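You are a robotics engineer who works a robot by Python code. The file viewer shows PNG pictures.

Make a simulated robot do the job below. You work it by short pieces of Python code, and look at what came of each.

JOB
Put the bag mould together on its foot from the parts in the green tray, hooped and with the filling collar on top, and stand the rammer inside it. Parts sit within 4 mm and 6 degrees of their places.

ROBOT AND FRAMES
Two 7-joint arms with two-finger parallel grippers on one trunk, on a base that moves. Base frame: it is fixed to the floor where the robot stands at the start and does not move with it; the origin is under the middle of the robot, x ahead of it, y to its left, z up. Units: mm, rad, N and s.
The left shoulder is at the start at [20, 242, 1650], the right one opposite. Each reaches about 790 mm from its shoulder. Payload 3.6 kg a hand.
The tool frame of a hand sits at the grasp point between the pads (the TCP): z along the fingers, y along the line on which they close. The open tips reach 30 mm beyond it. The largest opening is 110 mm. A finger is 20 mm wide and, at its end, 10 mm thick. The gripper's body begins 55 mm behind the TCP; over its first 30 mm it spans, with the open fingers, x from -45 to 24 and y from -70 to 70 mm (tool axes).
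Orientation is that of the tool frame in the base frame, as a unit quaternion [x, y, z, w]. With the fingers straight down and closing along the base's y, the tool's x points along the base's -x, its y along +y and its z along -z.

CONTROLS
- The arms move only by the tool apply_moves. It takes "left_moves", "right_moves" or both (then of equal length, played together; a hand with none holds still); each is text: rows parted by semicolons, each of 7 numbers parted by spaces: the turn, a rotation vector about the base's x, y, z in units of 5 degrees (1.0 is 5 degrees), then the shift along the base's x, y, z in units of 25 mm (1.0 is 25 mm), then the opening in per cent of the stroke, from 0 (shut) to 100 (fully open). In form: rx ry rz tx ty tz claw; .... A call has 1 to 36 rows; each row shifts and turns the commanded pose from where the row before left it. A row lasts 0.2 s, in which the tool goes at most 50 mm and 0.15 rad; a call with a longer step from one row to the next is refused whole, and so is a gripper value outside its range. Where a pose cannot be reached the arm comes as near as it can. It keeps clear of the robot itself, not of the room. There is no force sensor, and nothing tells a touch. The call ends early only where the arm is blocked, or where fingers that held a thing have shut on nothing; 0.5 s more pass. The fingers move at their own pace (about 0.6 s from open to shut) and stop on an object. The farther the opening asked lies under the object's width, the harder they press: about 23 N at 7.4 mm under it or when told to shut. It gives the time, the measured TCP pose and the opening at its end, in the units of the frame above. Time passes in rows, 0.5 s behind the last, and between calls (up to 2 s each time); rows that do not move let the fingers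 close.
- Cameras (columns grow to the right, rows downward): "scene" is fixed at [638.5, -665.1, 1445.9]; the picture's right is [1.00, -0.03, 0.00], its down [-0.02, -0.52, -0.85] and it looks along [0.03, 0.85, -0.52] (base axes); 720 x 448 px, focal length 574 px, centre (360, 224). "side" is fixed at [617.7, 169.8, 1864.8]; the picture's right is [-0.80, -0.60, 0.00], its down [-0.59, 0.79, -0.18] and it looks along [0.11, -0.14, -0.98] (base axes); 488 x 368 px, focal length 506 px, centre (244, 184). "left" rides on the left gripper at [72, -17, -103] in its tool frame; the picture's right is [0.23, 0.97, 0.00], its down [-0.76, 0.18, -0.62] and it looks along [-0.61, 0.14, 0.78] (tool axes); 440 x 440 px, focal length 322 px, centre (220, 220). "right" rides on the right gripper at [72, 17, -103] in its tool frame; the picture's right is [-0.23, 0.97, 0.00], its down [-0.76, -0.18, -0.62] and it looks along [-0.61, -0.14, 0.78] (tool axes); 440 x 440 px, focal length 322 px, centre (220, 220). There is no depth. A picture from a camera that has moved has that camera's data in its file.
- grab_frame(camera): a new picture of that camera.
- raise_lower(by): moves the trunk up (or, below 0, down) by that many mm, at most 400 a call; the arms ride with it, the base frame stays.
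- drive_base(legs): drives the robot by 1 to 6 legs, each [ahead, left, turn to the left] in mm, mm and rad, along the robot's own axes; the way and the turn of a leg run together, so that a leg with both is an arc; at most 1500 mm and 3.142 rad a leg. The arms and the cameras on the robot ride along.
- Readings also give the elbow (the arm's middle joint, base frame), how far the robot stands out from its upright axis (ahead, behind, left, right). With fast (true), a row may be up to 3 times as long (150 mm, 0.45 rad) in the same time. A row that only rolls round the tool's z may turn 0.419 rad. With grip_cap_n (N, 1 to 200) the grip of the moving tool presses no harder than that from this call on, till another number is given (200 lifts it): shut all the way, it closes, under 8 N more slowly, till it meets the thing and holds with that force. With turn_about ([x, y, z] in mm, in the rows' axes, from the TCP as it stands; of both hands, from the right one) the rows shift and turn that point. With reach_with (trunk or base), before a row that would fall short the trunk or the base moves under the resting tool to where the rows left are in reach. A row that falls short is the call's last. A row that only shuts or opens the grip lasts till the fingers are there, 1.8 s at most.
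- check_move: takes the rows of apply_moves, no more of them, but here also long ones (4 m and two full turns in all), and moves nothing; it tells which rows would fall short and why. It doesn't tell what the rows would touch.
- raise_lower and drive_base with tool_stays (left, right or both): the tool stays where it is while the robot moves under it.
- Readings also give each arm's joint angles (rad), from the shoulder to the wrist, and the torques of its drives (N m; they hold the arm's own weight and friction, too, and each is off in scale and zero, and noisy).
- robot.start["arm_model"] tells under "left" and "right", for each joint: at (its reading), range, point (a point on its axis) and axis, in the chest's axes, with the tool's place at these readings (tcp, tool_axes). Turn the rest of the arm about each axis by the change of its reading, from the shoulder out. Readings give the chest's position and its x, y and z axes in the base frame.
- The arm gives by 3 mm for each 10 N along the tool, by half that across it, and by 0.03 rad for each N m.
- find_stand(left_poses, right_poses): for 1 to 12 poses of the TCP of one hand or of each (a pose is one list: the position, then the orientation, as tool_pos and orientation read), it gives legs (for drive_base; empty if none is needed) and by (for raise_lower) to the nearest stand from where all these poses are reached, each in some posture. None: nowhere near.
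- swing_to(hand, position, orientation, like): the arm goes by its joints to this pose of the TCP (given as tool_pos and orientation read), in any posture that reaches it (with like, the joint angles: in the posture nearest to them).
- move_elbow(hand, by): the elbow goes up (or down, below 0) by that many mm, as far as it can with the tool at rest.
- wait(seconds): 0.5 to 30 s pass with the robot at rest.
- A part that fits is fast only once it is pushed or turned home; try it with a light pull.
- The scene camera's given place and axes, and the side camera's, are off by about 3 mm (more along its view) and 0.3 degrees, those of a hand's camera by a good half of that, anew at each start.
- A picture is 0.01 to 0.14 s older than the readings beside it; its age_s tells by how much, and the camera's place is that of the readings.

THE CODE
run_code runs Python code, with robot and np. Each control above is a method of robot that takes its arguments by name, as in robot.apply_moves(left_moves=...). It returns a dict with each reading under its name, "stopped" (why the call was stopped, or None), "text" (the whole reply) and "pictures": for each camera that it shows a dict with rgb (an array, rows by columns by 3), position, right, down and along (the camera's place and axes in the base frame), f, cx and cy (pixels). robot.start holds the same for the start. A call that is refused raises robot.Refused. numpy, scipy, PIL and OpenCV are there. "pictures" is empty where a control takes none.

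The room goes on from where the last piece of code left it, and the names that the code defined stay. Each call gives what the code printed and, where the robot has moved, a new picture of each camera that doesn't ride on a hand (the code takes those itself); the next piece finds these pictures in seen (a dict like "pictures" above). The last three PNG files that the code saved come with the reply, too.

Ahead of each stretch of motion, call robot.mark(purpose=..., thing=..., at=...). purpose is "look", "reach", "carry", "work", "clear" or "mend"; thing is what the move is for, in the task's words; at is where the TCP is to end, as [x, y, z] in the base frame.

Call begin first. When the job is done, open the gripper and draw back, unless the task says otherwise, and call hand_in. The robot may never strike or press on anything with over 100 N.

Request:
begin()

```text
The code runs in /workdir/runs/start0.
time_s: 0.0
left_tool_pos: [420.1, 217.6, 1198.3]
left_orientation: [0.0, 1.0, 0.0, 0.0]
left_opening: 109.8
left_joint angles: [0.297, 0.131, -0.225, 1.501, 0.967, -2.199, 0.995]
left_joint torques: [10.8, -0.47, 0.94, 5.6, 0.08, 0.13, 0.14]
left_elbow: [137.0, 277.6, 1360.8]
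right_tool_pos: [387.8, -134.5, 1146.5]
right_orientation: [0.0, 1.0, -0.001, 0.0]
right_opening: 110.1
right_joint angles: [0.195, -0.094, -0.229, 1.405, 0.606, -1.979, 0.892]
right_joint torques: [9.32, -2.77, -0.77, 6.5, 0.03, -0.03, 0.03]
right_elbow: [109.3, -209.9, 1351.4]
trunk travel left (down, up): [-763.0, 0.0]
robot x, y, heading: [-5.1, -0.1, 0.003]
stands out: [479.0, 270.0, 335.0, 300.0]
chest position: [0.1, -0.3, 1649.9]
chest axes: [[1.0, 0.0, 0.0007], [0.0, 1.0, 0.0], [-0.0007, 0.0, 1.0]]
at 0 s; pictures: scene, side
```

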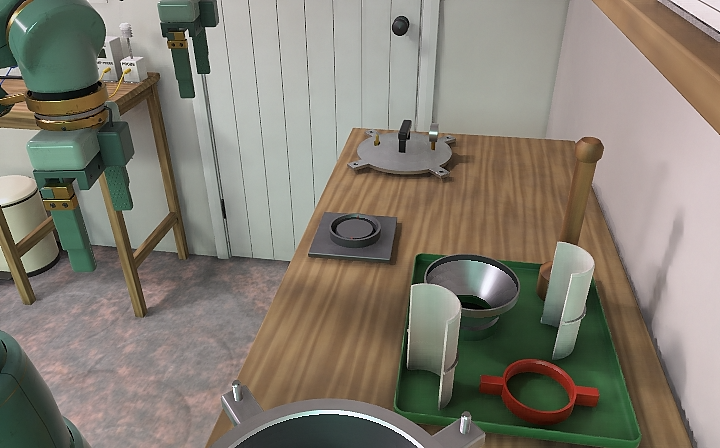

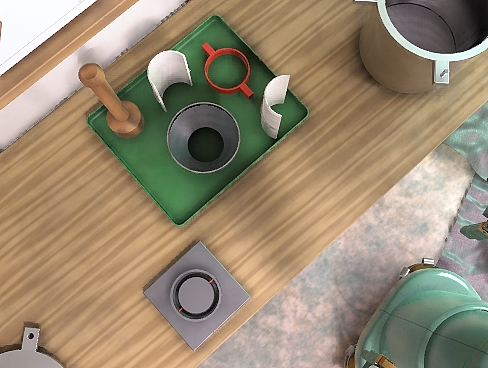

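```python
from PIL import Image
import cv2, json
print(robot.start.keys())
print(robot.start['text'])
print(robot.start['arm_model'])
P0={}
for c in ['scene','side','left','right']:
    r=robot.grab_frame(camera=c)
    p=r['pictures'][c]; P0[c]=p
    print(c,{k:v for k,v in p.items() if k!='rgb'})
def save(p,name,s=2,box=None):
    a=p['rgb'] if isinstance(p,dict) else p
    if box: a=a[box[1]:box[3],box[0]:box[2]]
    a=cv2.resize(np.ascontiguousarray(a).astype(np.uint8),None,fx=s,fy=s,interpolation=cv2.INTER_CUBIC)
    Image.fromarray(a).save(name)
save(P0['scene'],'a.png',4,(290,120,660,448))
save(P0['side'],'b.png',4,(60,0,330,368))
Image.fromarray(np.hstack([P0['left']['rgb'],P0['right']['rgb']])).save('c.png')
```

```text
dict_keys(['stopped', 'text', 'time_s', 'left_tool_pos', 'left_orientation', 'left_opening', 'left_joint angles', 'left_joint torques', 'left_elbow', 'right_tool_pos', 'right_orientation', 'right_opening', 'right_joint angles', 'right_joint torques', 'right_elbow', 'trunk travel left (down, up)', 'robot x, y, heading', 'stands out', 'chest position', 'chest axes', 'pictures', 'arm_model'])
time_s: 0.0
left_tool_pos: [420.1, 217.6, 1198.3]
left_orientation: [0.0, 1.0, 0.0, 0.0]
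left_opening: 109.8
left_joint angles: [0.297, 0.131, -0.225, 1.501, 0.967, -2.199, 0.995]
left_joint torques: [10.8, -0.47, 0.94, 5.6, 0.08, 0.13, 0.14]
left_elbow: [137.0, 277.6, 1360.8]
right_tool_pos: [387.8, -134.5, 1146.5]
right_orientation: [0.0, 1.0, -0.001, 0.0]
right_opening: 110.1
right_joint angles: [0.195, -0.094, -0.229, 1.405, 0.606, -1.979, 0.892]
right_joint torques: [9.32, -2.77, -0.77, 6.5, 0.03, -0.03, 0.03]
right_elbow: [109.3, -209.9, 1351.4]
trunk travel left (down, up): [-763.0, 0.0]
robot x, y, heading: [-5.1, -0.1, 0.003]
stands out: [479.0, 270.0, 335.0, 300.0]
chest position: [0.1, -0.3, 1649.9]
chest axes: [[1.0, 0.0, 0.0007], [0.0, 1.0, 0.0], [-0.0007, 0.0, 1.0]]
{'left': {'at': [0.29653, 0.1302, -0.22602, 1.50046, 0.96726, -2.19894, 0.99431], 'range': [[-1.15192, 2.96706], [-0.40143, 2.56563], [-2.56563, 2.56563], [0.03491, 2.51327], [-2.86234, 2.86234], [-2.86234, 2.86234], [-3.00197, 3.00197]], 'point': [[19.5, 173.6, 0.3], [19.5, 241.6, 0.3], [46.6, 253.8, -88.5], [137.4, 275.7, -288.1], [232.2, 260.3, -298.7], [419.9, 218.7, -261.5], [419.9, 218.7, -316.5]], 'axis': [[0.0, -1.0, 0.0], [0.9563, 0.0, 0.2924], [-0.29, -0.1299, 0.9482], [-0.1773, -0.9663, -0.1866], [-0.9585, 0.2125, -0.1898], [-0.7256, -0.4721, 0.5006], [0.0006, -0.0001, 1.0]], 'slides': [False, False, False, False, False, False, False], 'tcp': [419.8, 218.7, -451.5], 'tool_axes': [[-1.0, 0.0, 0.0007], [0.0, 1.0, 0.0001], [-0.0006, 0.0001, -1.0]]}, 'right': {'at': [0.1953, -0.09425, -0.22881, 1.40534, 0.60493, -1.97903, 0.89151], 'range': [[-1.15192, 2.96706], [-0.40143, 2.56563], [-2.56563, 2.56563], [0.03491, 2.51327], [-2.86234, 2.86234], [-2.86234, 2.86234], [-3.00197, 3.00197]], 'point': [[19.5, -173.8, 0.3], [19.5, -241.8, 0.2], [37.6, -233.0, -91.2], [107.6, -205.8,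 -298.3], [198.0, -182.3, -323.1], [388.0, -135.6, -314.0], [387.9, -135.6, -369.0]], 'axis': [[0.0, -1.0, 0.0], [-0.9809, 0.0, -0.1944], [0.1935, 0.0941, -0.9766], [0.2404, -0.9696, -0.0458], [0.9701, 0.2383, 0.0466], [0.6733, -0.5441, -0.5007], [-0.0009, -0.0001, -1.0]], 'slides': [False, False, False, False, False, False, False], 'tcp': [387.8, -135.6, -504.0], 'tool_axes': [[-1.0, 0.0, 0.0009], [0.0, 1.0, -0.0001], [-0.0009, -0.0001, -1.0]]}}
scene {'position': array([ 638.5, -665.1, 1445.9]), 'right': array([ 0.9994, -0.0343,  0.    ]), 'down': array([-0.018 , -0.523 , -0.8521]), 'along': array([ 0.0292,  0.8516, -0.5233]), 'f': 574.0, 'cx': 360.0, 'cy': 224.0, 'age_s': 0.086}
side {'position': array([ 617.7,  169.8, 1864.8]), 'right': array([-0.7992, -0.6011,  0.    ]), 'down': array([-0.5918,  0.7868, -0.1753]), 'along': array([ 0.1054, -0.1401, -0.9845]), 'f': 505.5, 'cx': 244.0, 'cy': 184.0, 'age_s': 0.078}
left {'position': array([ 348.3,  201.4, 1302.6]), 'right': array([-0.2285,  0.9735, -0.0014]), 'down': array([0.7623, 0.1798, 0.6218]), 'along': array([ 0.6056,  0.1409, -0.7831]), 'f': 321.5, 'cx': 220.0, 'cy': 220.0, 'age_s': 0.032}
right {'position': array([ 316.6, -119.2, 1248.9]), 'right': array([ 0.2264,  0.974 , -0.0023]), 'down': array([ 0.7619, -0.1757,  0.6234]), 'along': array([ 0.6068, -0.1429, -0.7819]), 'f': 321.5, 'cx': 220.0, 'cy': 220.0, 'age_s': 0.025}
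at 0 s; pictures: a.png, b.png, c.png
```

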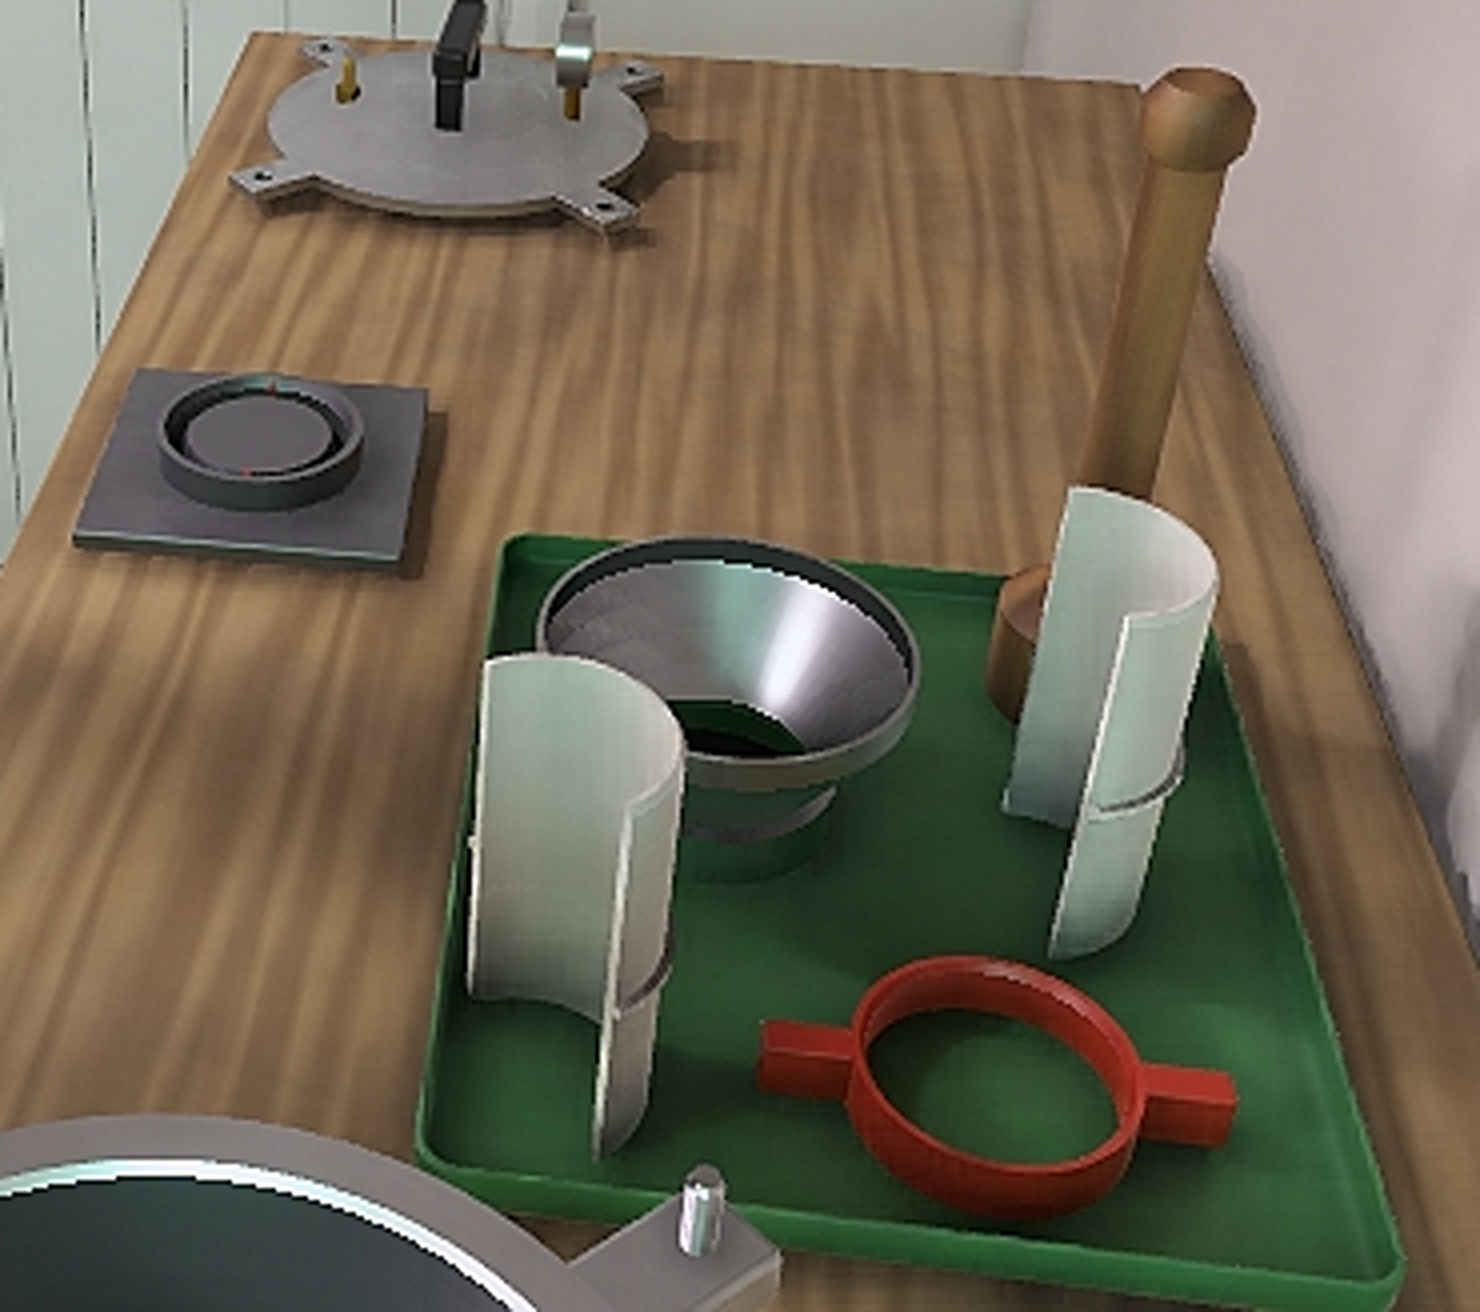

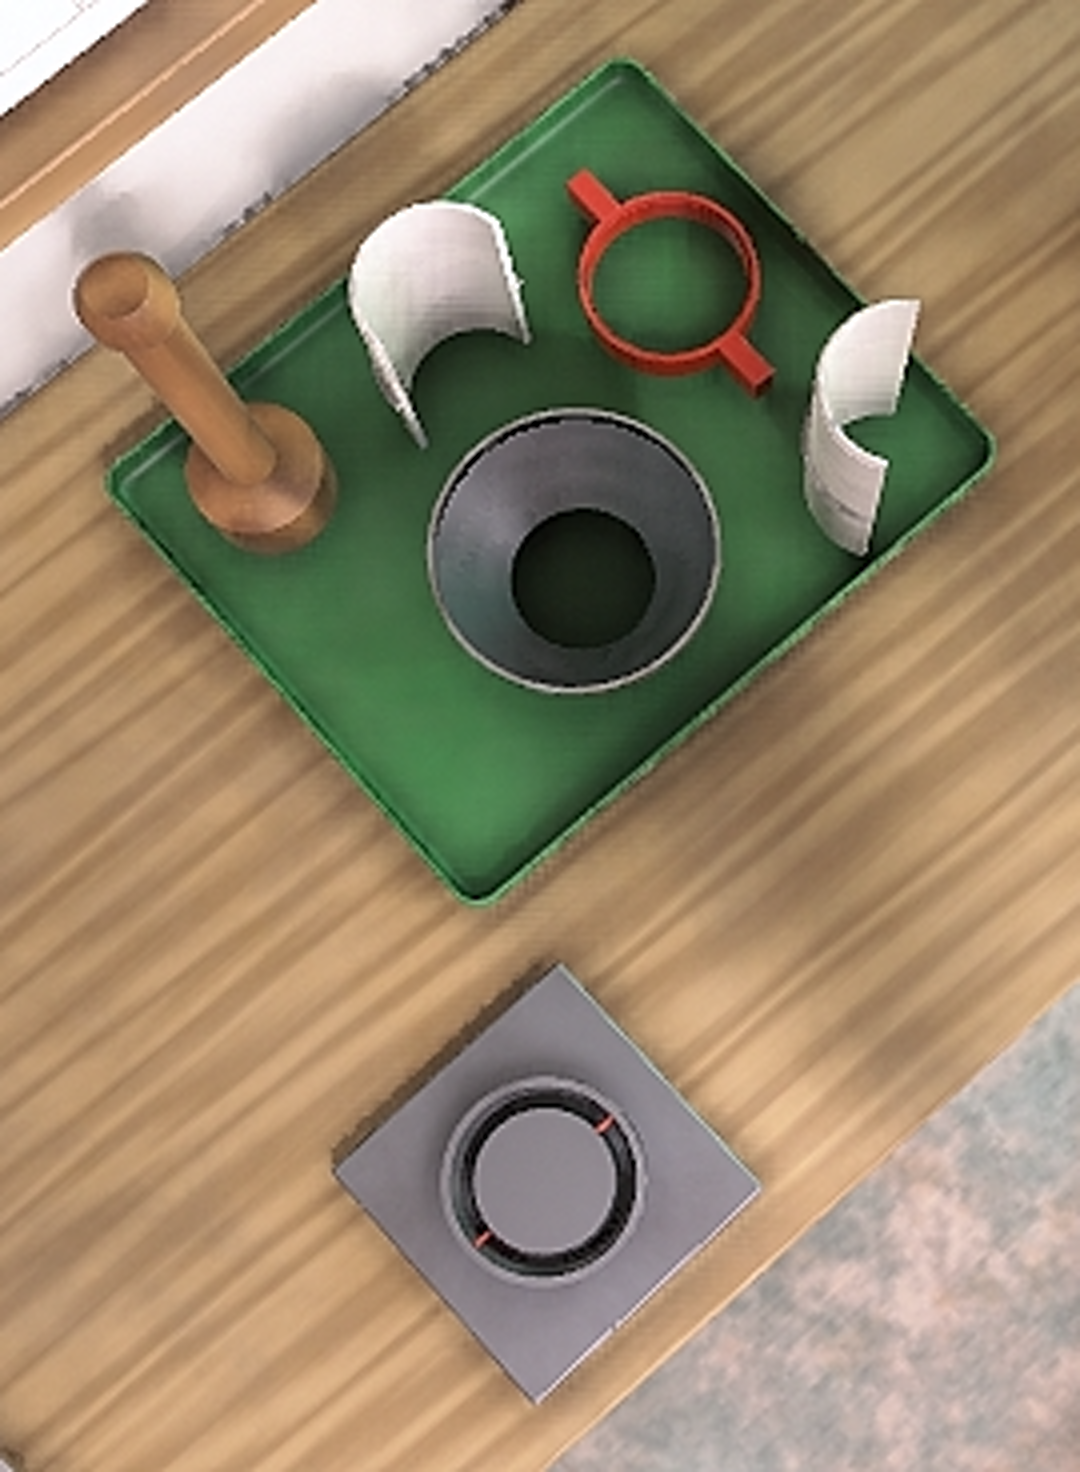

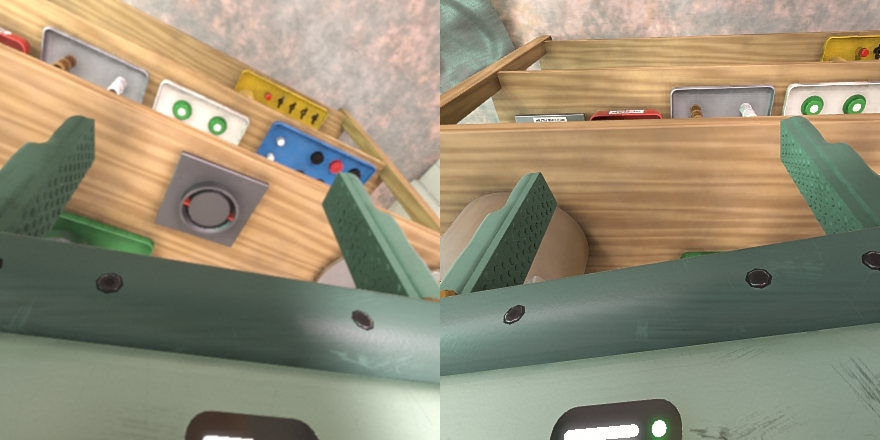

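```python
def ray(p,u,v):
    d=np.array(p['along'])+np.array(p['right'])*(u-p['cx'])/p['f']+np.array(p['down'])*(v-p['cy'])/p['f']
    return np.array(p['position']),d/np.linalg.norm(d)
def proj(p,X):
    X=np.atleast_2d(X)-np.array(p['position'])
    z=X@np.array(p['along'])
    return np.stack([p['cx']+p['f']*(X@np.array(p['right']))/z,p['cy']+p['f']*(X@np.array(p['down']))/z],1)
def tri(*obs):
    A=np.zeros((3,3));b=np.zeros(3)
    for p,u,v in obs:
        o,d=ray(p,u,v);M=np.eye(3)-np.outer(d,d);A+=M;b+=M@o
    X=np.linalg.solve(A,b)
    res=[np.linalg.norm(np.cross(X-ray(p,u,v)[0],ray(p,u,v)[1])) for p,u,v in obs]
    return np.round(X,1),np.round(res,1)
def onz(p,u,v,z):
    o,d=ray(p,u,v);return o+d*(z-o[2])/d[2]
S=P0['scene'];D=P0['side']
sc=lambda x,y:(S,290+x/4,120+y/4)
sd=lambda x,y:(D,60+x/4,y/4)
pts={'foot c1':(sc(75,540),sd(760,1188)),'foot c2':(sc(400,556),sd(560,964)),'foot c3':(sc(428,389),sd(333,1168)),'foot c4':(sc(139,370),sd(537,1402)),
'key near':(sc(247,471),sd(604,1125)),'key far':(sc(273,389),sd(483,1240)),'foot ctr':(sc(260,433),sd(545,1181)),
'A top1':(sc(486,662),sd(886,461)),'A top2':(sc(630,812),sd(918,302)),'A bot1':(sc(472,993),sd(864,553)),'A bot2':(sc(598,1158),sd(896,410)),
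'B top1':(sc(1072,489),sd(366,337)),'B top2':(sc(1128,620),sd(495,218)),'B bot1':(sc(1006,808),sd(424,445)),'B bot2':(sc(1053,957),sd(528,340)),
'ram top':(sc(1200,80),sd(113,286)),'collar top':(sc(728,648),sd(574,549)),
'hoop earL1':(sc(763,1021),sd(756,388)),'hoop earR':(sc(1230,1072),sd(568,184)),'hoop earR2':(sc(1236,1101),sd(588,169)),
'tray c':(sc(512,535),sd(475,906)),'tray c2':(sc(420,1155),sd(996,448)),'tray c3':(sc(1400,1275),sd(622,58)),
}
for k,v in pts.items(): print(k,*tri(*v))
```

```text
foot c1 [578.2 198.  851.3] [3.4 3.4]
foot c2 [723.4 170.8 858.2] [2.8 2.8]
foot c3 [749.9 315.5 858.1] [3.9 3.9]
foot c4 [604.3 342.2 855.9] [2.9 2.9]
key near [657.  218.9 873.6] [3.3 3.3]
key far [670.9 296.7 870.6] [2.8 2.8]
foot ctr [663.8 257.1 870.1] [3.2 3.2]
A top1 [ 727.2  -91.9 1001.8] [4.2 4.2]
A top2 [ 760.8 -161.4  999.9] [3.5 3.5]
A bot1 [728.  -90.  854.9] [2.7 2.7]
A bot2 [ 760.8 -162.5  853.9] [2.3 2.3]
B top1 [ 946.8    2.5 1001. ] [5.6 5.6]
B top2 [ 936.9  -77.  1002.4] [4. 4.]
B bot1 [945.1   1.2 853.6] [3.3 3.3]
B bot2 [938.  -77.1 852.5] [3. 3.]
ram top [ 990.    69.6 1127.3] [4.3 4.3]
collar top [831.5  10.6 926.6] [3.3 3.3]
hoop earL1 [ 821.9 -122.5  872.1] [3.1 3.1]
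hoop earR [ 967.5 -151.9  874.5] [2.6 2.6]
hoop earR2 [ 964.2 -164.6  875.2] [2.4 2.4]
tray c [773.4 173.6 866.6] [2.9 2.9]
tray c2 [ 703.7 -172.   868.9] [4.2 4.2]
tray c3 [ 990.3 -227.2  869.5] [2.4 2.4]
at 0 s; pictures: none, as the robot has not moved
```

```python
def crop(p,box,s):
    a=p['rgb'] if isinstance(p,dict) else p
    a=a[box[1]:box[3],box[0]:box[2]]
    return cv2.resize(np.ascontiguousarray(a).astype(np.uint8),None,fx=s,fy=s,interpolation=cv2.INTER_CUBIC)
def montage(ims,name):
    h=max(i.shape[0] for i in ims)
    ims=[np.pad(i,((0,h-i.shape[0]),(0,0),(0,0))) for i in ims]
    Image.fromarray(np.hstack(ims)).save(name)
L0=P0['left']
montage([crop(S,(300,200,410,275),12)],'a.png')
montage([crop(D,(135,235,255,355),7),crop(L0,(150,140,275,255),7)],'b.png')
montage([crop(S,(395,230,610,430),7)],'c.png')
```

```text
at 0 s; pictures: a.png, b.png, c.png
```

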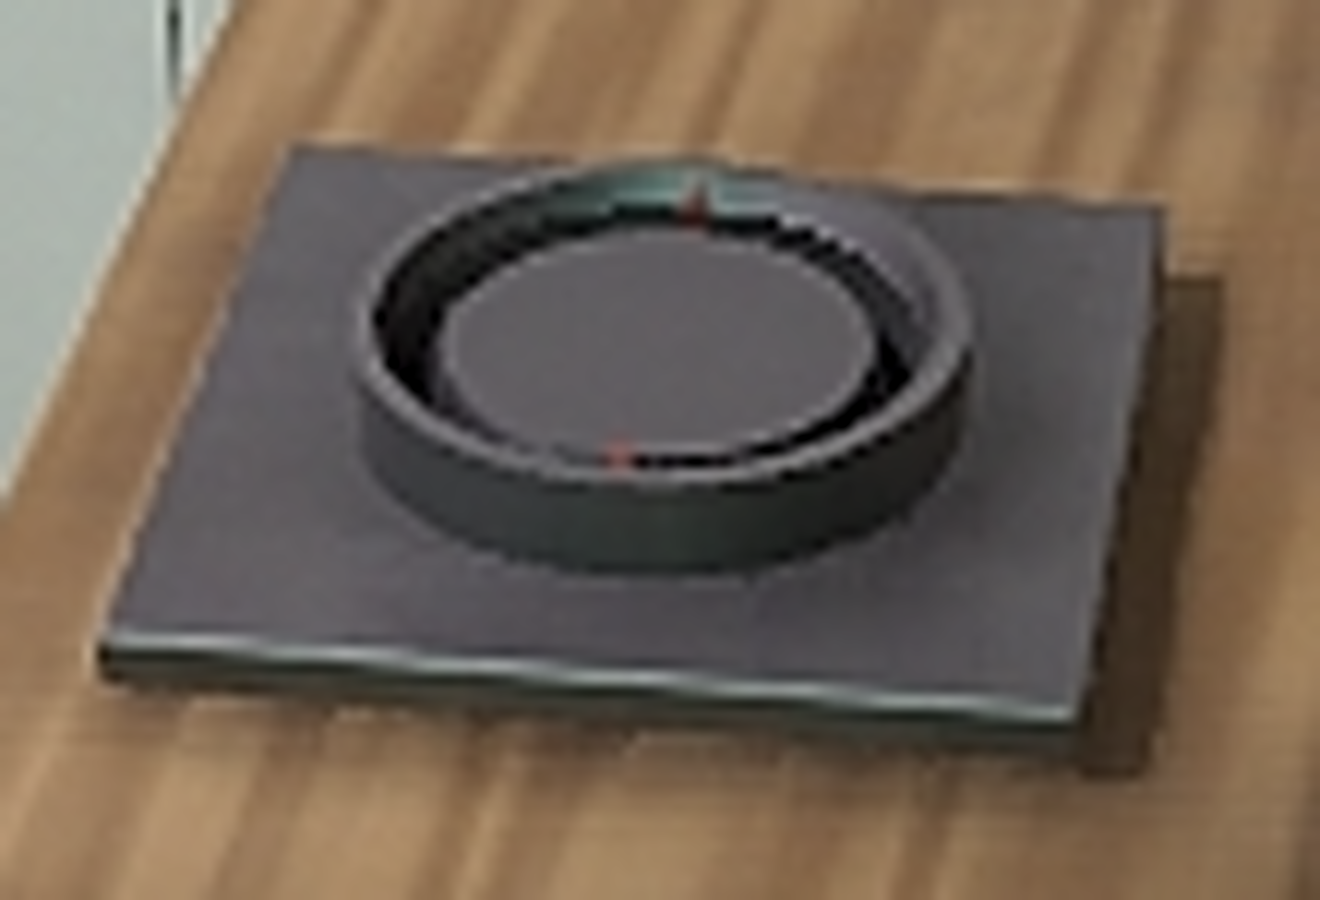

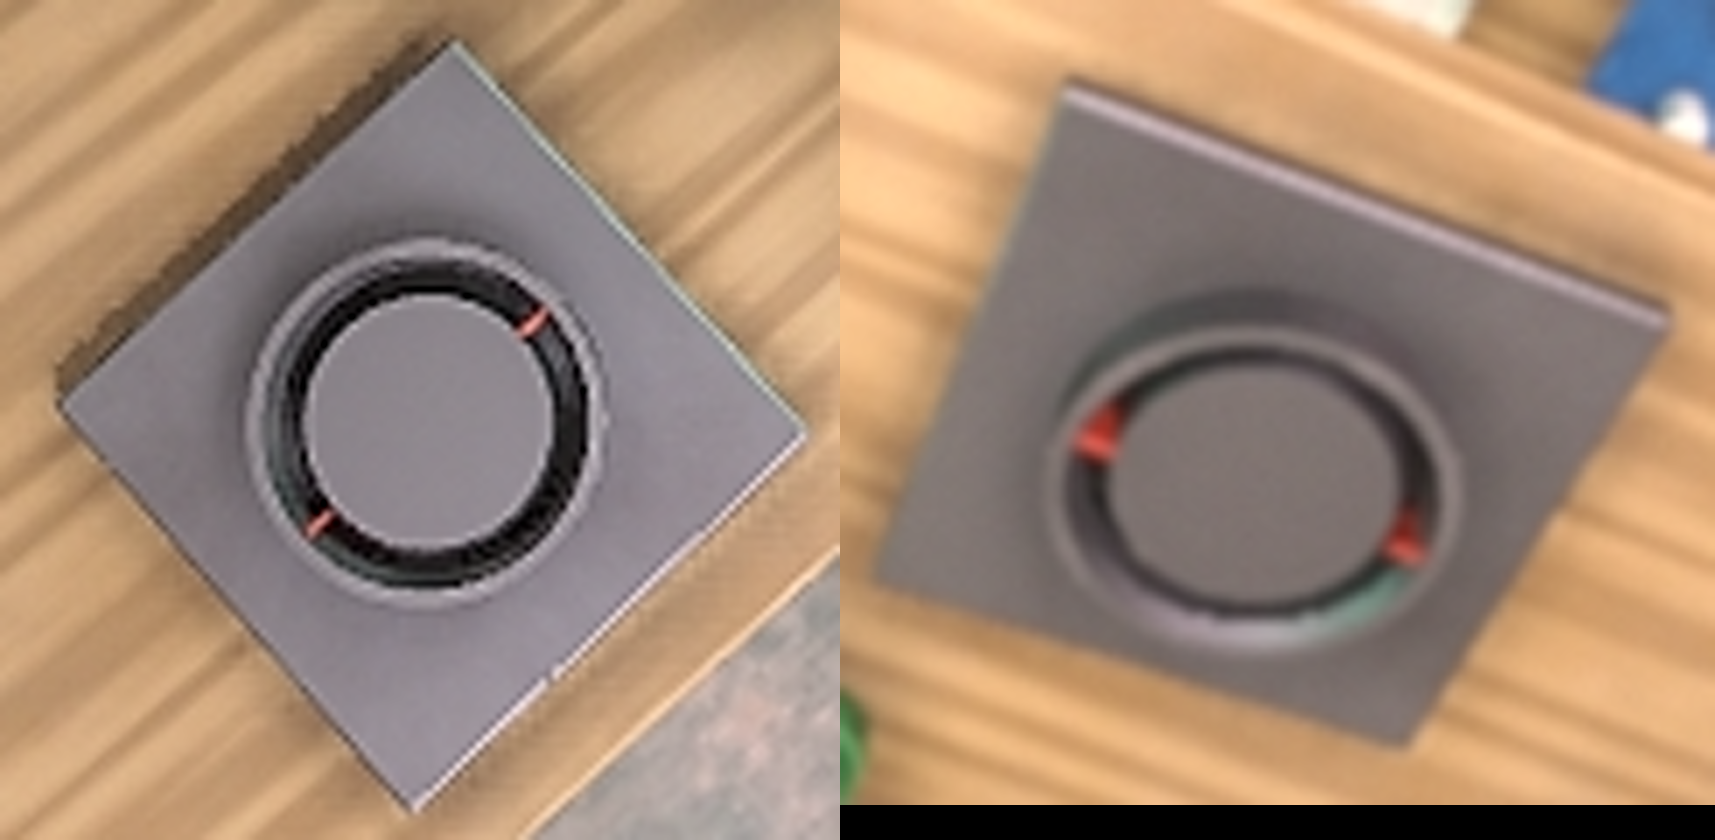

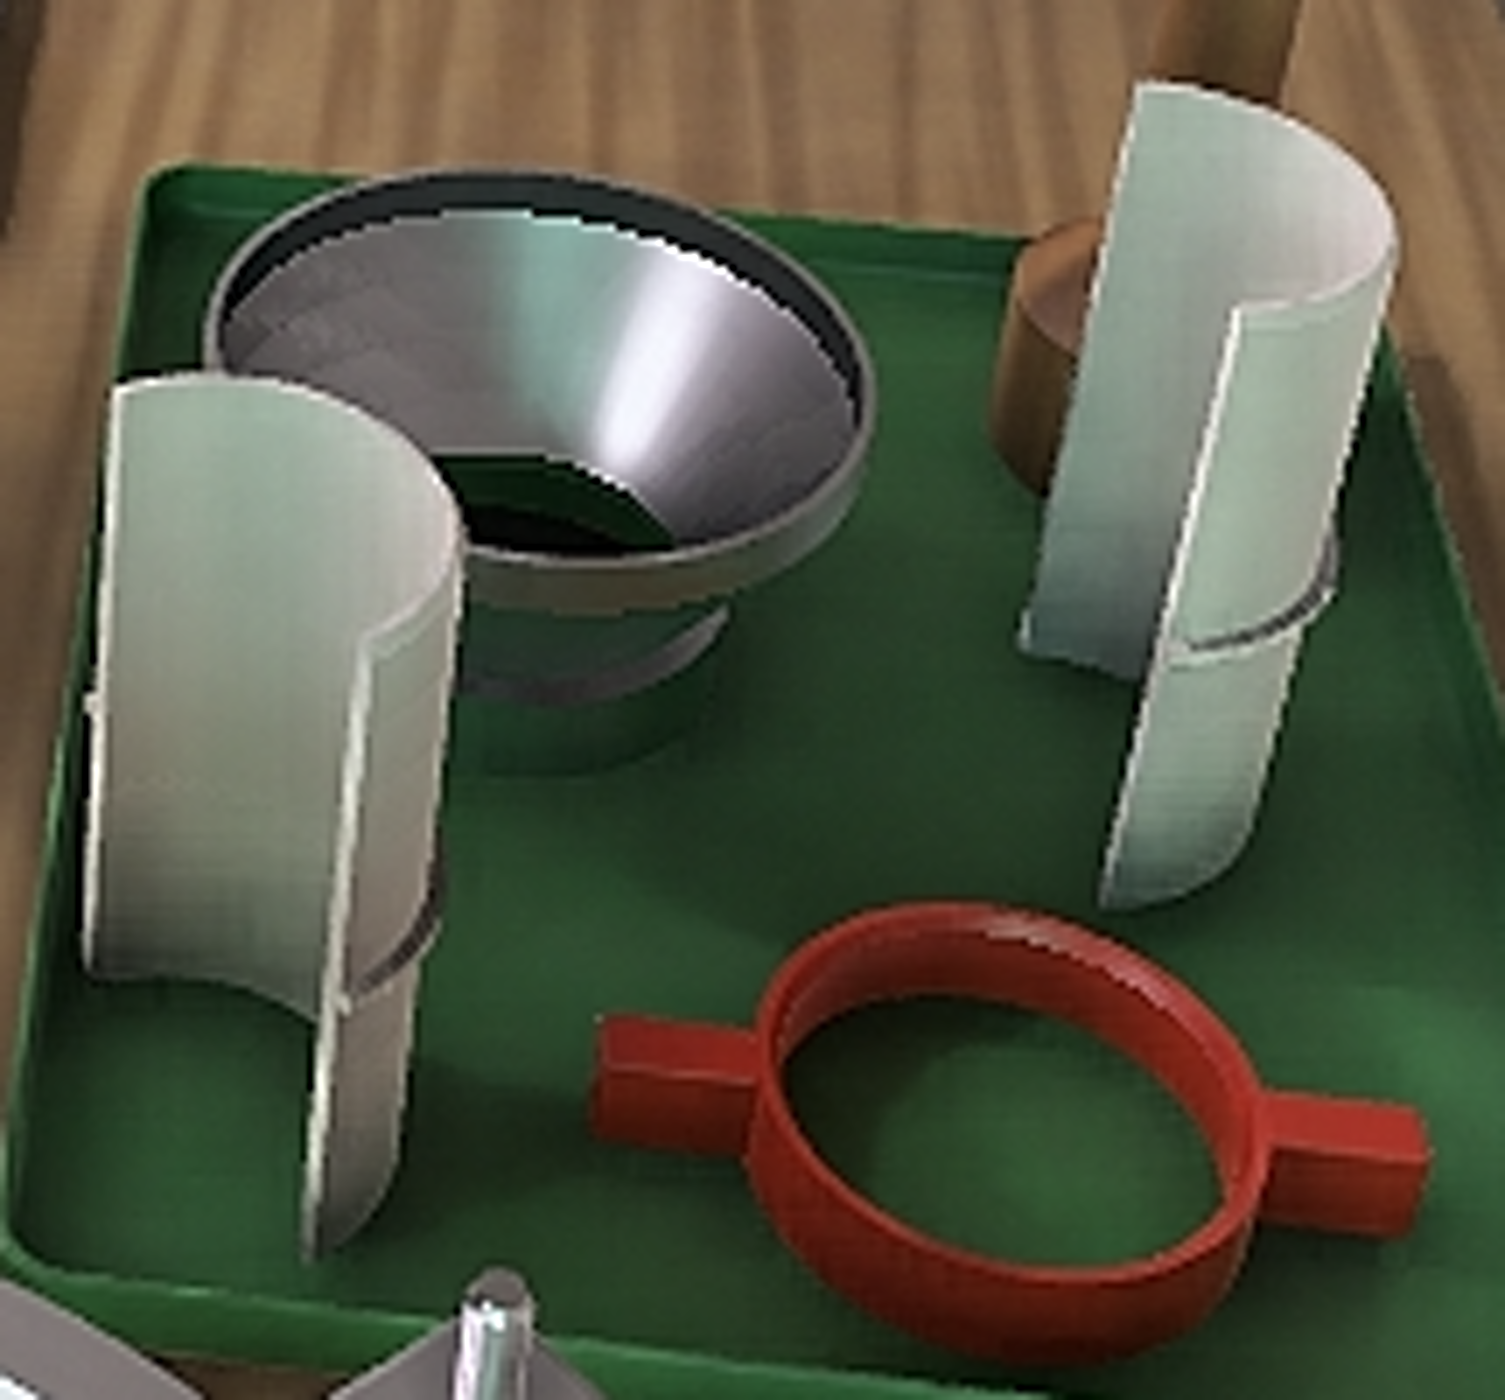

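```python
from scipy.spatial.transform import Rotation as Rot
R0=Rot.from_quat([0,1,0,0])
def yawR(deg): return Rot.from_euler('z',deg,degrees=True)*R0
def pose(p,R): return [float(x) for x in p]+[float(x) for x in R.as_quat()]
print('edge',onz(*sd(548,1470),848),onz(*sd(1078,985),848),onz(S,352,128,848),onz(S,207,444,848))
Rr=P0['right']
print(onz(Rr,0,125,848),onz(Rr,439,117,848))
print('pot', tri((S,466,413),(D,446,71)))
pA=pose([780,-109,990],yawR(-65)); pA2=pose([625,264,995],yawR(80)); pA3=pose([625,264,1080],yawR(80))
pB=pose([981,-42,990],yawR(84)); pB1=pose([981,-42,1100],yawR(84)); pB2=pose([703,250,995],yawR(80))
pH=pose([893,-143,885],yawR(-12)); pH2=pose([664,257,1060],yawR(-12))
pC=pose([765,20,945],yawR(80)); pR=pose([990,70,1100],yawR(0)); pR2=pose([664,257,1350],yawR(0))
for nm,kw in dict(R_all=dict(right_poses=[pA,pA2,pA3,pB,pB1,pB2,pH,pH2,pC,pR,pR2]),L_all=dict(left_poses=[pA,pA2,pA3,pB,pB1,pB2,pH,pH2,pC,pR,pR2]),
  R_sh=dict(right_poses=[pA,pA2,pA3,pB,pB1,pB2,pH,pH2,pC]),L_sh=dict(left_poses=[pA,pA2,pA3,pB,pB1,pB2,pH,pH2,pC])).items():
    try: print(nm,robot.find_stand(**kw)['text'])
    except Exception as e: print(nm,e)
```

```text
edge [583.62987298 365.18133172 848.        ] [513.95325525  23.37842723 848.        ] [667.20498608 810.1441446  848.        ] [ 466.78208636 -200.58369971  848.        ]
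[ 410.84343939 -434.04100185  848.        ] [527.37987815 116.01812582 848.        ]
pot (array([ 642. , -327.1, 1064.1]), array([96.7, 96.7]))
R_all legs: [[300.0, 225.0, 0.0], [0.0, 0.0, 0.524]]
by: -500.0
L_all legs: [[225.0, -75.0, 0.0], [0.0, 0.0, -1.047]]
by: -400.0
R_sh legs: [[300.0, 225.0, 0.0], [0.0, 0.0, 0.524]]
by: -500.0
L_sh legs: [[225.0, -75.0, 0.0], [0.0, 0.0, -1.047]]
by: -500.0
at 0 s; pictures: scene, side
```

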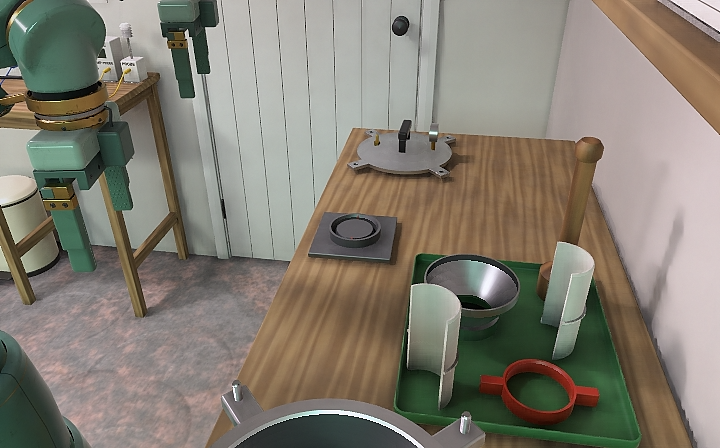

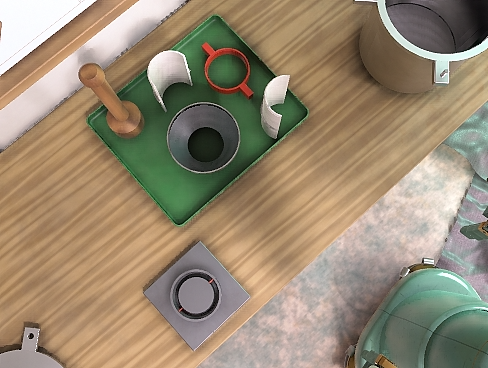

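```python
print('pot pin', tri((S,236,383),(D,446,71)))
print('pot rim',[np.round(onz(D,u,v,1130)) for u,v in [(378,0),(386,25),(410,50),(440,60),(470,57),(487,48)]])
for z in (150,250,350): print('base front',z,[np.round(onz(D,u,v,z)) for u,v in [(400,280),(378,312),(358,345),(420,263),(347,358)]])
print('green knob1',tri((L0,181,110),(Rr,811-440,106)),tri((L0,218,126),(Rr,854-440,105)))
print('yellow red',tri((L0,268,97),(Rr,864-440,53)))
montage([crop(L0,(0,0,440,300),2),crop(Rr,(0,0,440,300),2)],'a.png')
montage([crop(D,(300,180,488,368),5)],'b.png')
```

```text
pot pin (array([ 544.9, -303.6, 1061.4]), array([3.4, 3.4]))
pot rim [array([ 705., -298., 1130.]), array([ 671., -270., 1130.]), array([ 618., -258., 1130.]), array([ 571., -272., 1130.]), array([ 537., -304., 1130.]), array([ 524., -332., 1130.])]
base front 150 [array([ 190., -127.,  150.]), array([191.,   3., 150.]), array([184., 128., 150.]), array([ 168., -214.,  150.]), array([189., 183., 150.])]
base front 250 [array([ 215., -110.,  250.]), array([215.,  13., 250.]), array([209., 131., 250.]), array([ 194., -192.,  250.]), array([214., 183., 250.])]
base front 350 [array([240., -92., 350.]), array([240.,  22., 350.]), array([234., 133., 350.]), array([ 220., -169.,  350.]), array([239., 182., 350.])]
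green knob1 (array([656. , 169.4, 479.9]), array([0.1, 0.1])) (array([679. , 272. , 473.4]), array([0.5, 0.5]))
yellow red (array([669.9, 449.1, 138.1]), array([2.4, 2.4]))
at 0 s; pictures: a.png, b.png
```

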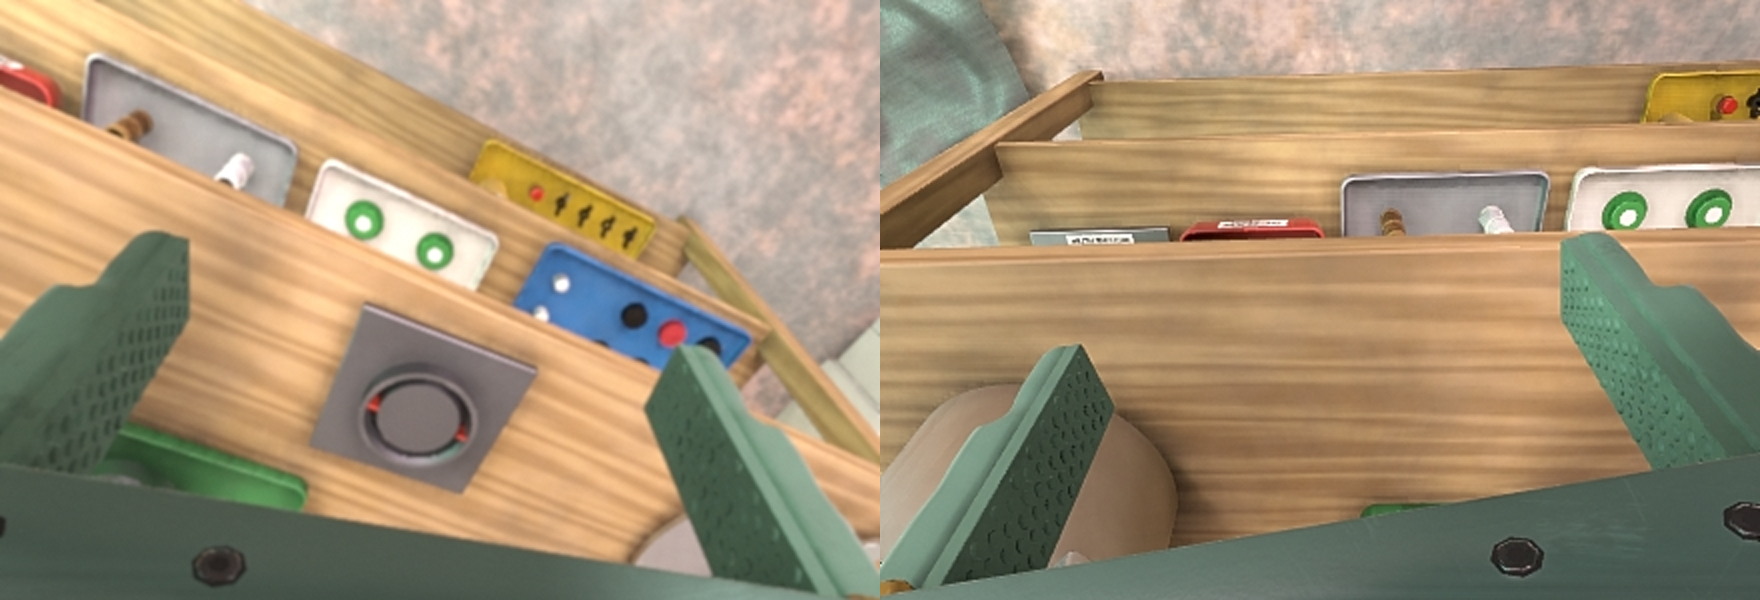

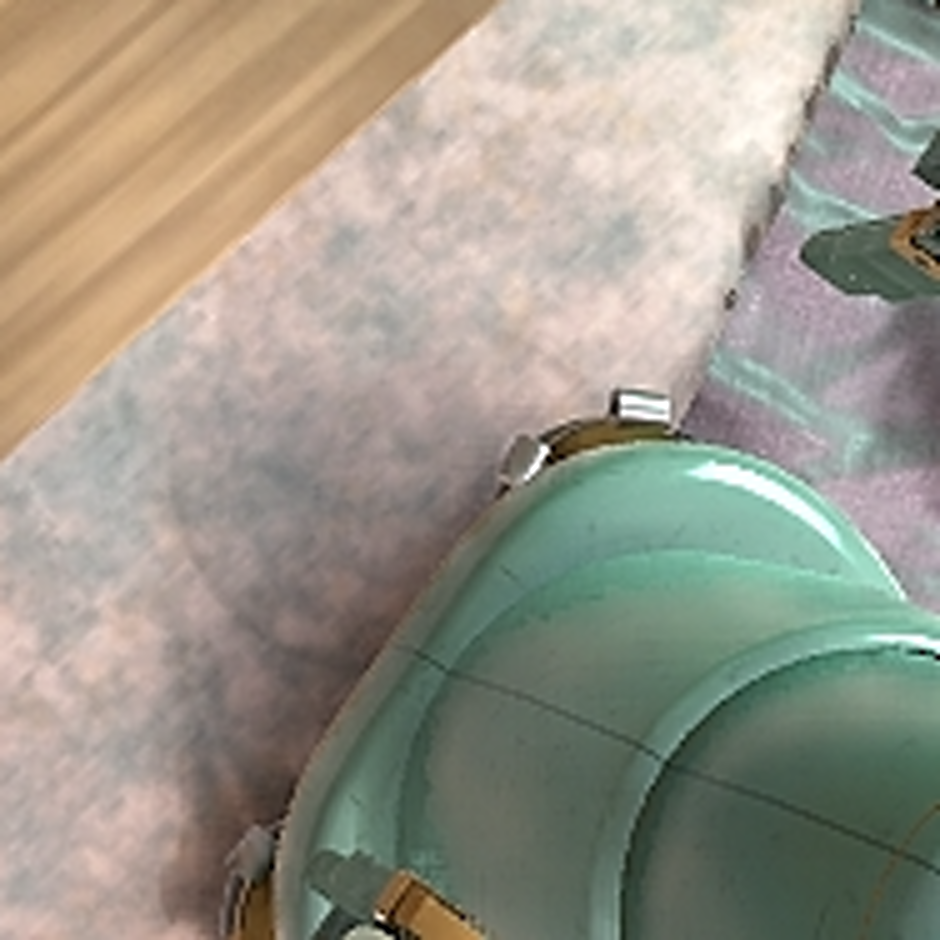

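```python
nT=np.array([np.cos(np.radians(-11.3)),np.sin(np.radians(-11.3))])
for nm,z,pp in [('mid',460,[(60,71),(439,62)]),('low',120,[(110,41),(439,32)]),('top',848,[(0,131),(439,121)])]:
    print(nm,[ (np.round(onz(Rr,u,v,z)),round(onz(Rr,u,v,z)[:2]@nT)) for u,v in pp])
AM=robot.start['arm_model']
def rotm(a,t):
    a=np.array(a)/np.linalg.norm(a);K=np.array([[0,-a[2],a[1]],[a[2],0,-a[0]],[-a[1],a[0],0]])
    return np.eye(3)+np.sin(t)*K+(1-np.cos(t))*K@K
def fk(h,q):
    m=AM[h];R=np.eye(3);t=np.zeros(3);Ps=[];As=[]
    for i in range(7):
        p=np.array(m['point'][i]);a=np.array(m['axis'][i])
        Ps.append(R@p+t);As.append(R@a)
        Ri=rotm(a,q[i]-m['at'][i]); t=t+R@(p-Ri@p); R=R@Ri
    return R@np.array(m['tcp'])+t,R@np.array(m['tool_axes']).T,np.array(Ps),np.array(As)
def ik(h,p,R,q0,it=60):
    q=np.array(q0,float);rg=np.array(AM[h]['range'])
    for _ in range(it):
        x,Rx,Ps,As=fk(h,q)
        e=np.r_[(p-x)/300,Rot.from_matrix(R@Rx.T).as_rotvec()]
        if np.linalg.norm(e)<1e-3:break
        J=np.vstack([np.cross(As,x-Ps).T/300,As.T])
        dq=J.T@np.linalg.solve(J@J.T+1e-3*np.eye(6),e)
        dq*=min(1,0.3/np.abs(dq).max())
        q=np.clip(q+dq,rg[:,0]+.03,rg[:,1]-.03)
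    return q,np.linalg.norm(e),Ps
from scipy.spatial.transform import Slerp
def simpath(h,st,wps,q0=None,verbose=True):
    Rc=rotm([0,0,1],np.radians(st[2]));c=np.array([st[0],st[1],st[3]])
    q=np.array(AM[h]['at'] if q0 is None else q0)
    if q0 is None:
        x,R,_,_=fk(h,q)
        for k in np.linspace(0,1,6): q,e,_=ik(h,x+[0,0,k*(1650-st[3])],R,q)
    for nm,w in wps:
        x,R,_,_=fk(h,q)
        p=Rc.T@(np.array(w[:3])-c);Rt=Rc.T@Rot.from_quat(w[3:]).as_matrix()
        sl=Slerp([0,1],Rot.from_matrix([R,Rt]))
        for k in np.linspace(0,1,10)[1:]: q,e,Ps=ik(h,x+(p-x)*k,sl(k).as_matrix(),q)
        if verbose: print('  ',nm,np.round(q,2),round(e,3),'elbow',np.round(Rc@Ps[3]+c))
    return q
W=[('A',pA),('A3',pA3),('A2',pA2),('B1',pB1),('B',pB),('B2',pB2),('H',pH),('H2',pH2),('C',pC),('R',pR),('R2',pR2)]
for h,st in [('left',(230,90,-80,1350)),('right',(235,110,60,1350))]:
    print(h,st,'d',499.5-np.array(st[:2])@nT);simpath(h,st,W)
```

```text
mid [(array([ 421., -522.,  460.]), 515), (array([596., 320., 460.]), 522)]
low [(array([ 422., -498.,  120.]), 511), (array([627., 494., 120.]), 518)]
top [(array([ 418., -439.,  848.]), 496), (array([533., 117., 848.]), 500)]
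left (230, 90, -80, 1350) d 291.5937815161056
   A [ 0.05  0.4   0.58  1.81  1.62 -2.83  1.07] 0.0 elbow [ 612.  100. 1071.]
   A3 [-1.11 -0.29  1.48  2.48  1.97 -2.28  2.71] 0.1 elbow [ 362.  372. 1213.]
   A2 [-0.88 -0.37  1.37  2.4   1.56 -2.17  2.43] 0.02 elbow [ 346.  323. 1154.]
   B1 [-1.1   1.49  0.95  1.15  2.12 -1.7   2.88] 0.0 elbow [ 780.  162. 1334.]
   B [-1.12  1.87  0.03  0.96  2.82 -0.96  2.29] 0.097 elbow [ 781.   69. 1365.]
   B2 [ 0.28  2.07 -2.1   2.24  2.26  0.29  1.69] 0.0 elbow [ 744.  211. 1469.]
   H [-1.12  2.13  0.14  1.13  2.83 -0.6   0.72] 0.742 elbow [ 758.   -4. 1398.]
   H2 [ 0.07  2.25 -2.08  2.44  1.9   0.42  0.29] 0.0 elbow [ 722.  184. 1524.]
   C [-0.95  2.17 -0.56  1.99  2.83  0.11  1.97] 0.001 elbow [ 759.   14. 1424.]
   R [ 0.19  1.95 -1.15  1.23  2.7  -1.1   0.8 ] 0.0 elbow [ 765.  170. 1443.]
   R2 [ 1.42  2.54 -0.77  2.38  2.83 -2.38  1.78] 0.721 elbow [ 621.  382. 1408.]
right (235, 110, 60, 1350) d 290.60963110822286
   A [ 0.67  0.18  1.75  1.95  0.2  -2.42  1.03] 0.0 elbow [ 619.  121. 1110.]
   A3 [ 0.57 -0.37  0.61  2.3   0.24 -2.83 -0.09] 0.615 elbow [ 460.  211. 1113.]
   A2 [ 0.19 -0.37  0.38  2.1   0.76 -2.83  0.34] 0.085 elbow [ 406.  129. 1066.]
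   B1 [ 0.76  0.66  1.14  1.17  0.61 -2.67 -0.72] 0.0 elbow [ 722.   45. 1193.]
   B [ 0.47  0.66  1.07  0.99  0.65 -2.21 -0.84] 0.0 elbow [ 696.    0. 1151.]
   B2 [ 0.42 -0.37  0.68  1.95  0.5  -2.65 -0.08] 0.012 elbow [ 442.  177. 1088.]
   H [ 0.23  0.47  1.48  1.12  0.46 -1.97  0.41] 0.0 elbow [ 630.  -23. 1093.]
   H2 [ 0.57 -0.37  0.7   2.16  0.38 -2.83  1.53] 0.38 elbow [ 461.  209. 1112.]
   C [-0.03  0.05  0.97  1.98  1.19 -2.68 -0.15] 0.0 elbow [ 493.   -7. 1040.]
   R [ 0.92  0.52  1.    1.09  0.44 -2.54  0.84] 0.0 elbow [ 715.  104. 1207.]
   R2 [ 1.67 -0.37  1.01  2.06 -0.65 -2.83  0.92] 0.553 elbow [ 524.  308. 1395.]
at 0 s; pictures: none, as the robot has not moved
```

```python
def best_ik(h,st,w,n=40,seed=0):
    rng=np.random.default_rng(seed)
    Rc=rotm([0,0,1],np.radians(st[2]));c=np.array([st[0],st[1],st[3]])
    p=Rc.T@(np.array(w[:3])-c);Rt=Rc.T@Rot.from_quat(w[3:]).as_matrix()
    rg=np.array(AM[h]['range']);out=[]
    for i in range(n):
        q0=np.array([rng.uniform(-.8,1.2),rng.uniform(-.2,1.4),rng.uniform(-1,1.5),1.5,rng.uniform(0,1.5),-2,rng.uniform(-1.5,2)])
        q,e,Ps=ik(h,p,Rt,q0,30)
        if e<2e-3 and q[5]<0: out.append((np.minimum(q-rg[:,0],rg[:,1]-q).min(),q,Rc@Ps[3]+c))
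    out.sort(key=lambda t:-t[0]);return out
st=(227,71,61,1400)
pA0=pose([780,-109,1100],yawR(-65));pC2=pose([596,268,1120],yawR(80))
for nm,w in W+[('A0',pA0),('C2',pC2)]:
    o=best_ik('right',st,w,25)
    print(nm,len(o),(round(o[0][0],2),np.round(o[0][1],2),np.round(o[0][2])) if o else None)
```

```text
A 22 (np.float64(0.62), array([-0.48,  0.36,  0.95,  1.86,  1.41, -2.25,  2.3 ]), array([ 506., -194., 1141.]))
A3 13 (np.float64(0.48), array([ 0.5 ,  0.77, -0.66,  2.03,  1.83, -2.37,  1.38]), array([ 691.,  -10., 1203.]))
A2 20 (np.float64(0.65), array([ 0.31,  0.64, -0.59,  1.87,  1.46, -2.16,  1.07]), array([ 648.,  -23., 1159.]))
B1 25 (np.float64(0.96), array([-0.2 ,  1.33,  0.21,  1.08,  1.9 , -1.76, -0.38]), array([ 721., -164., 1327.]))
B 25 (np.float64(0.75), array([ 0.56,  0.64,  1.12,  0.78,  0.35, -1.91, -0.99]), array([ 694.,  -10., 1208.]))
B2 22 (np.float64(0.79), array([ 0.43,  0.85, -0.69,  1.72,  1.51, -1.88,  0.83]), array([ 696.,  -38., 1209.]))
H 23 (np.float64(0.89), array([-0.05,  0.57,  0.99,  0.93,  0.86, -1.68,  0.66]), array([ 614., -118., 1150.]))
H2 4 (np.float64(0.29), array([ 0.75,  0.99, -1.04,  1.94,  1.72, -1.88,  2.71]), array([ 732.,  -24., 1269.]))
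C 25 (np.float64(0.7), array([-0.34,  0.41,  0.53,  1.81,  1.22, -2.08,  0.01]), array([ 535., -156., 1127.]))
R 24 (np.float64(0.89), array([ 0.89,  1.28, -0.98,  0.93,  1.97, -1.68,  1.18]), array([ 751.,  -85., 1341.]))
R2 6 (np.float64(0.24), array([-0.77,  2.15,  1.03,  1.95,  2.62, -1.91,  2.52]), array([ 734.,  -24., 1528.]))
A0 22 (np.float64(0.45), array([ 1.08,  0.22,  1.75,  2.06, -0.36, -2.16,  0.66]), array([ 659.,  151., 1255.]))
C2 14 (np.float64(0.39), array([ 0.86,  0.88, -1.03,  2.12,  1.94, -2.18,  1.52]), array([ 729.,   14., 1269.]))
at 0 s; pictures: none, as the robot has not moved
```

```python
robot.mark(purpose="reach",thing="half shell of the bag mould",at=[535,350,1146])
r=robot.raise_lower(by=-240,tool_stays='right')
print(r['text'])
```

```text
time_s: 0.9
left_tool_pos: [420.4, 218.9, 1194.3]
left_orientation: [0.0, 1.0, 0.0, 0.0]
left_opening: 109.8
left_joint angles: [0.295, 0.131, -0.227, 1.501, 0.969, -2.199, 0.995]
left_joint torques: [10.49, 0.04, 0.52, 5.69, 0.04, 0.18, 0.12]
left_elbow: [138.2, 274.5, 1356.5]
right_tool_pos: [387.3, -134.6, 1146.5]
right_orientation: [0.0, 1.0, -0.001, 0.0]
right_opening: 110.1
right_joint angles: [0.192, -0.099, -0.222, 1.424, 0.611, -2.004, 0.897]
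right_joint torques: [9.91, -2.2, -1.0, 6.36, -0.05, 0.07, -0.01]
right_elbow: [107.4, -201.4, 1347.3]
right hand out of reach, approached as far as the arm can: row 1
trunk travel left (down, up): [-758.0, 5.0]
robot x, y, heading: [-5.1, -0.1, 0.003]
stands out: [479.0, 270.0, 335.0, 300.0]
chest position: [1.0, 0.7, 1645.3]
chest axes: [[1.0, 0.0, 0.0006], [0.0, 1.0, 0.0], [-0.0006, 0.0, 1.0]]
at 1 s; pictures: scene, side
```

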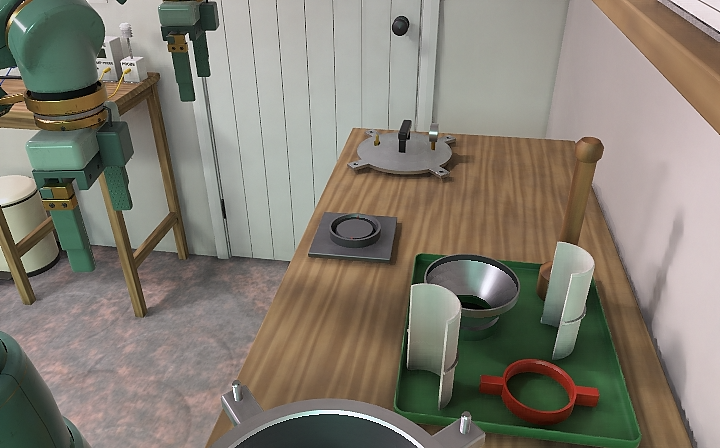

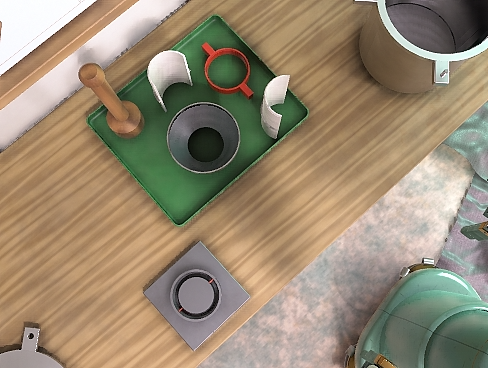

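```python
for mv in ["0 0 0 0 0 9.6 100","0 0 0 0 -4 9.6 100","0 0 0 2 -6 9.6 100","0 0 -10 0 -8 9.6 100","0 0 4.6 -4 -12 10 100","0 0 -25 -10 -16 9 100"]:
    print(mv,'->',robot.check_move(right_moves=mv)['text'])
```

```text
0 0 0 0 0 9.6 100 -> every row is in reach
0 0 0 0 -4 9.6 100 -> every row is in reach
0 0 0 2 -6 9.6 100 -> every row is in reach
0 0 -10 0 -8 9.6 100 -> every row is in reach
0 0 4.6 -4 -12 10 100 -> every row is in reach
0 0 -25 -10 -16 9 100 -> every row is in reach
at 1 s; pictures: scene, side
```

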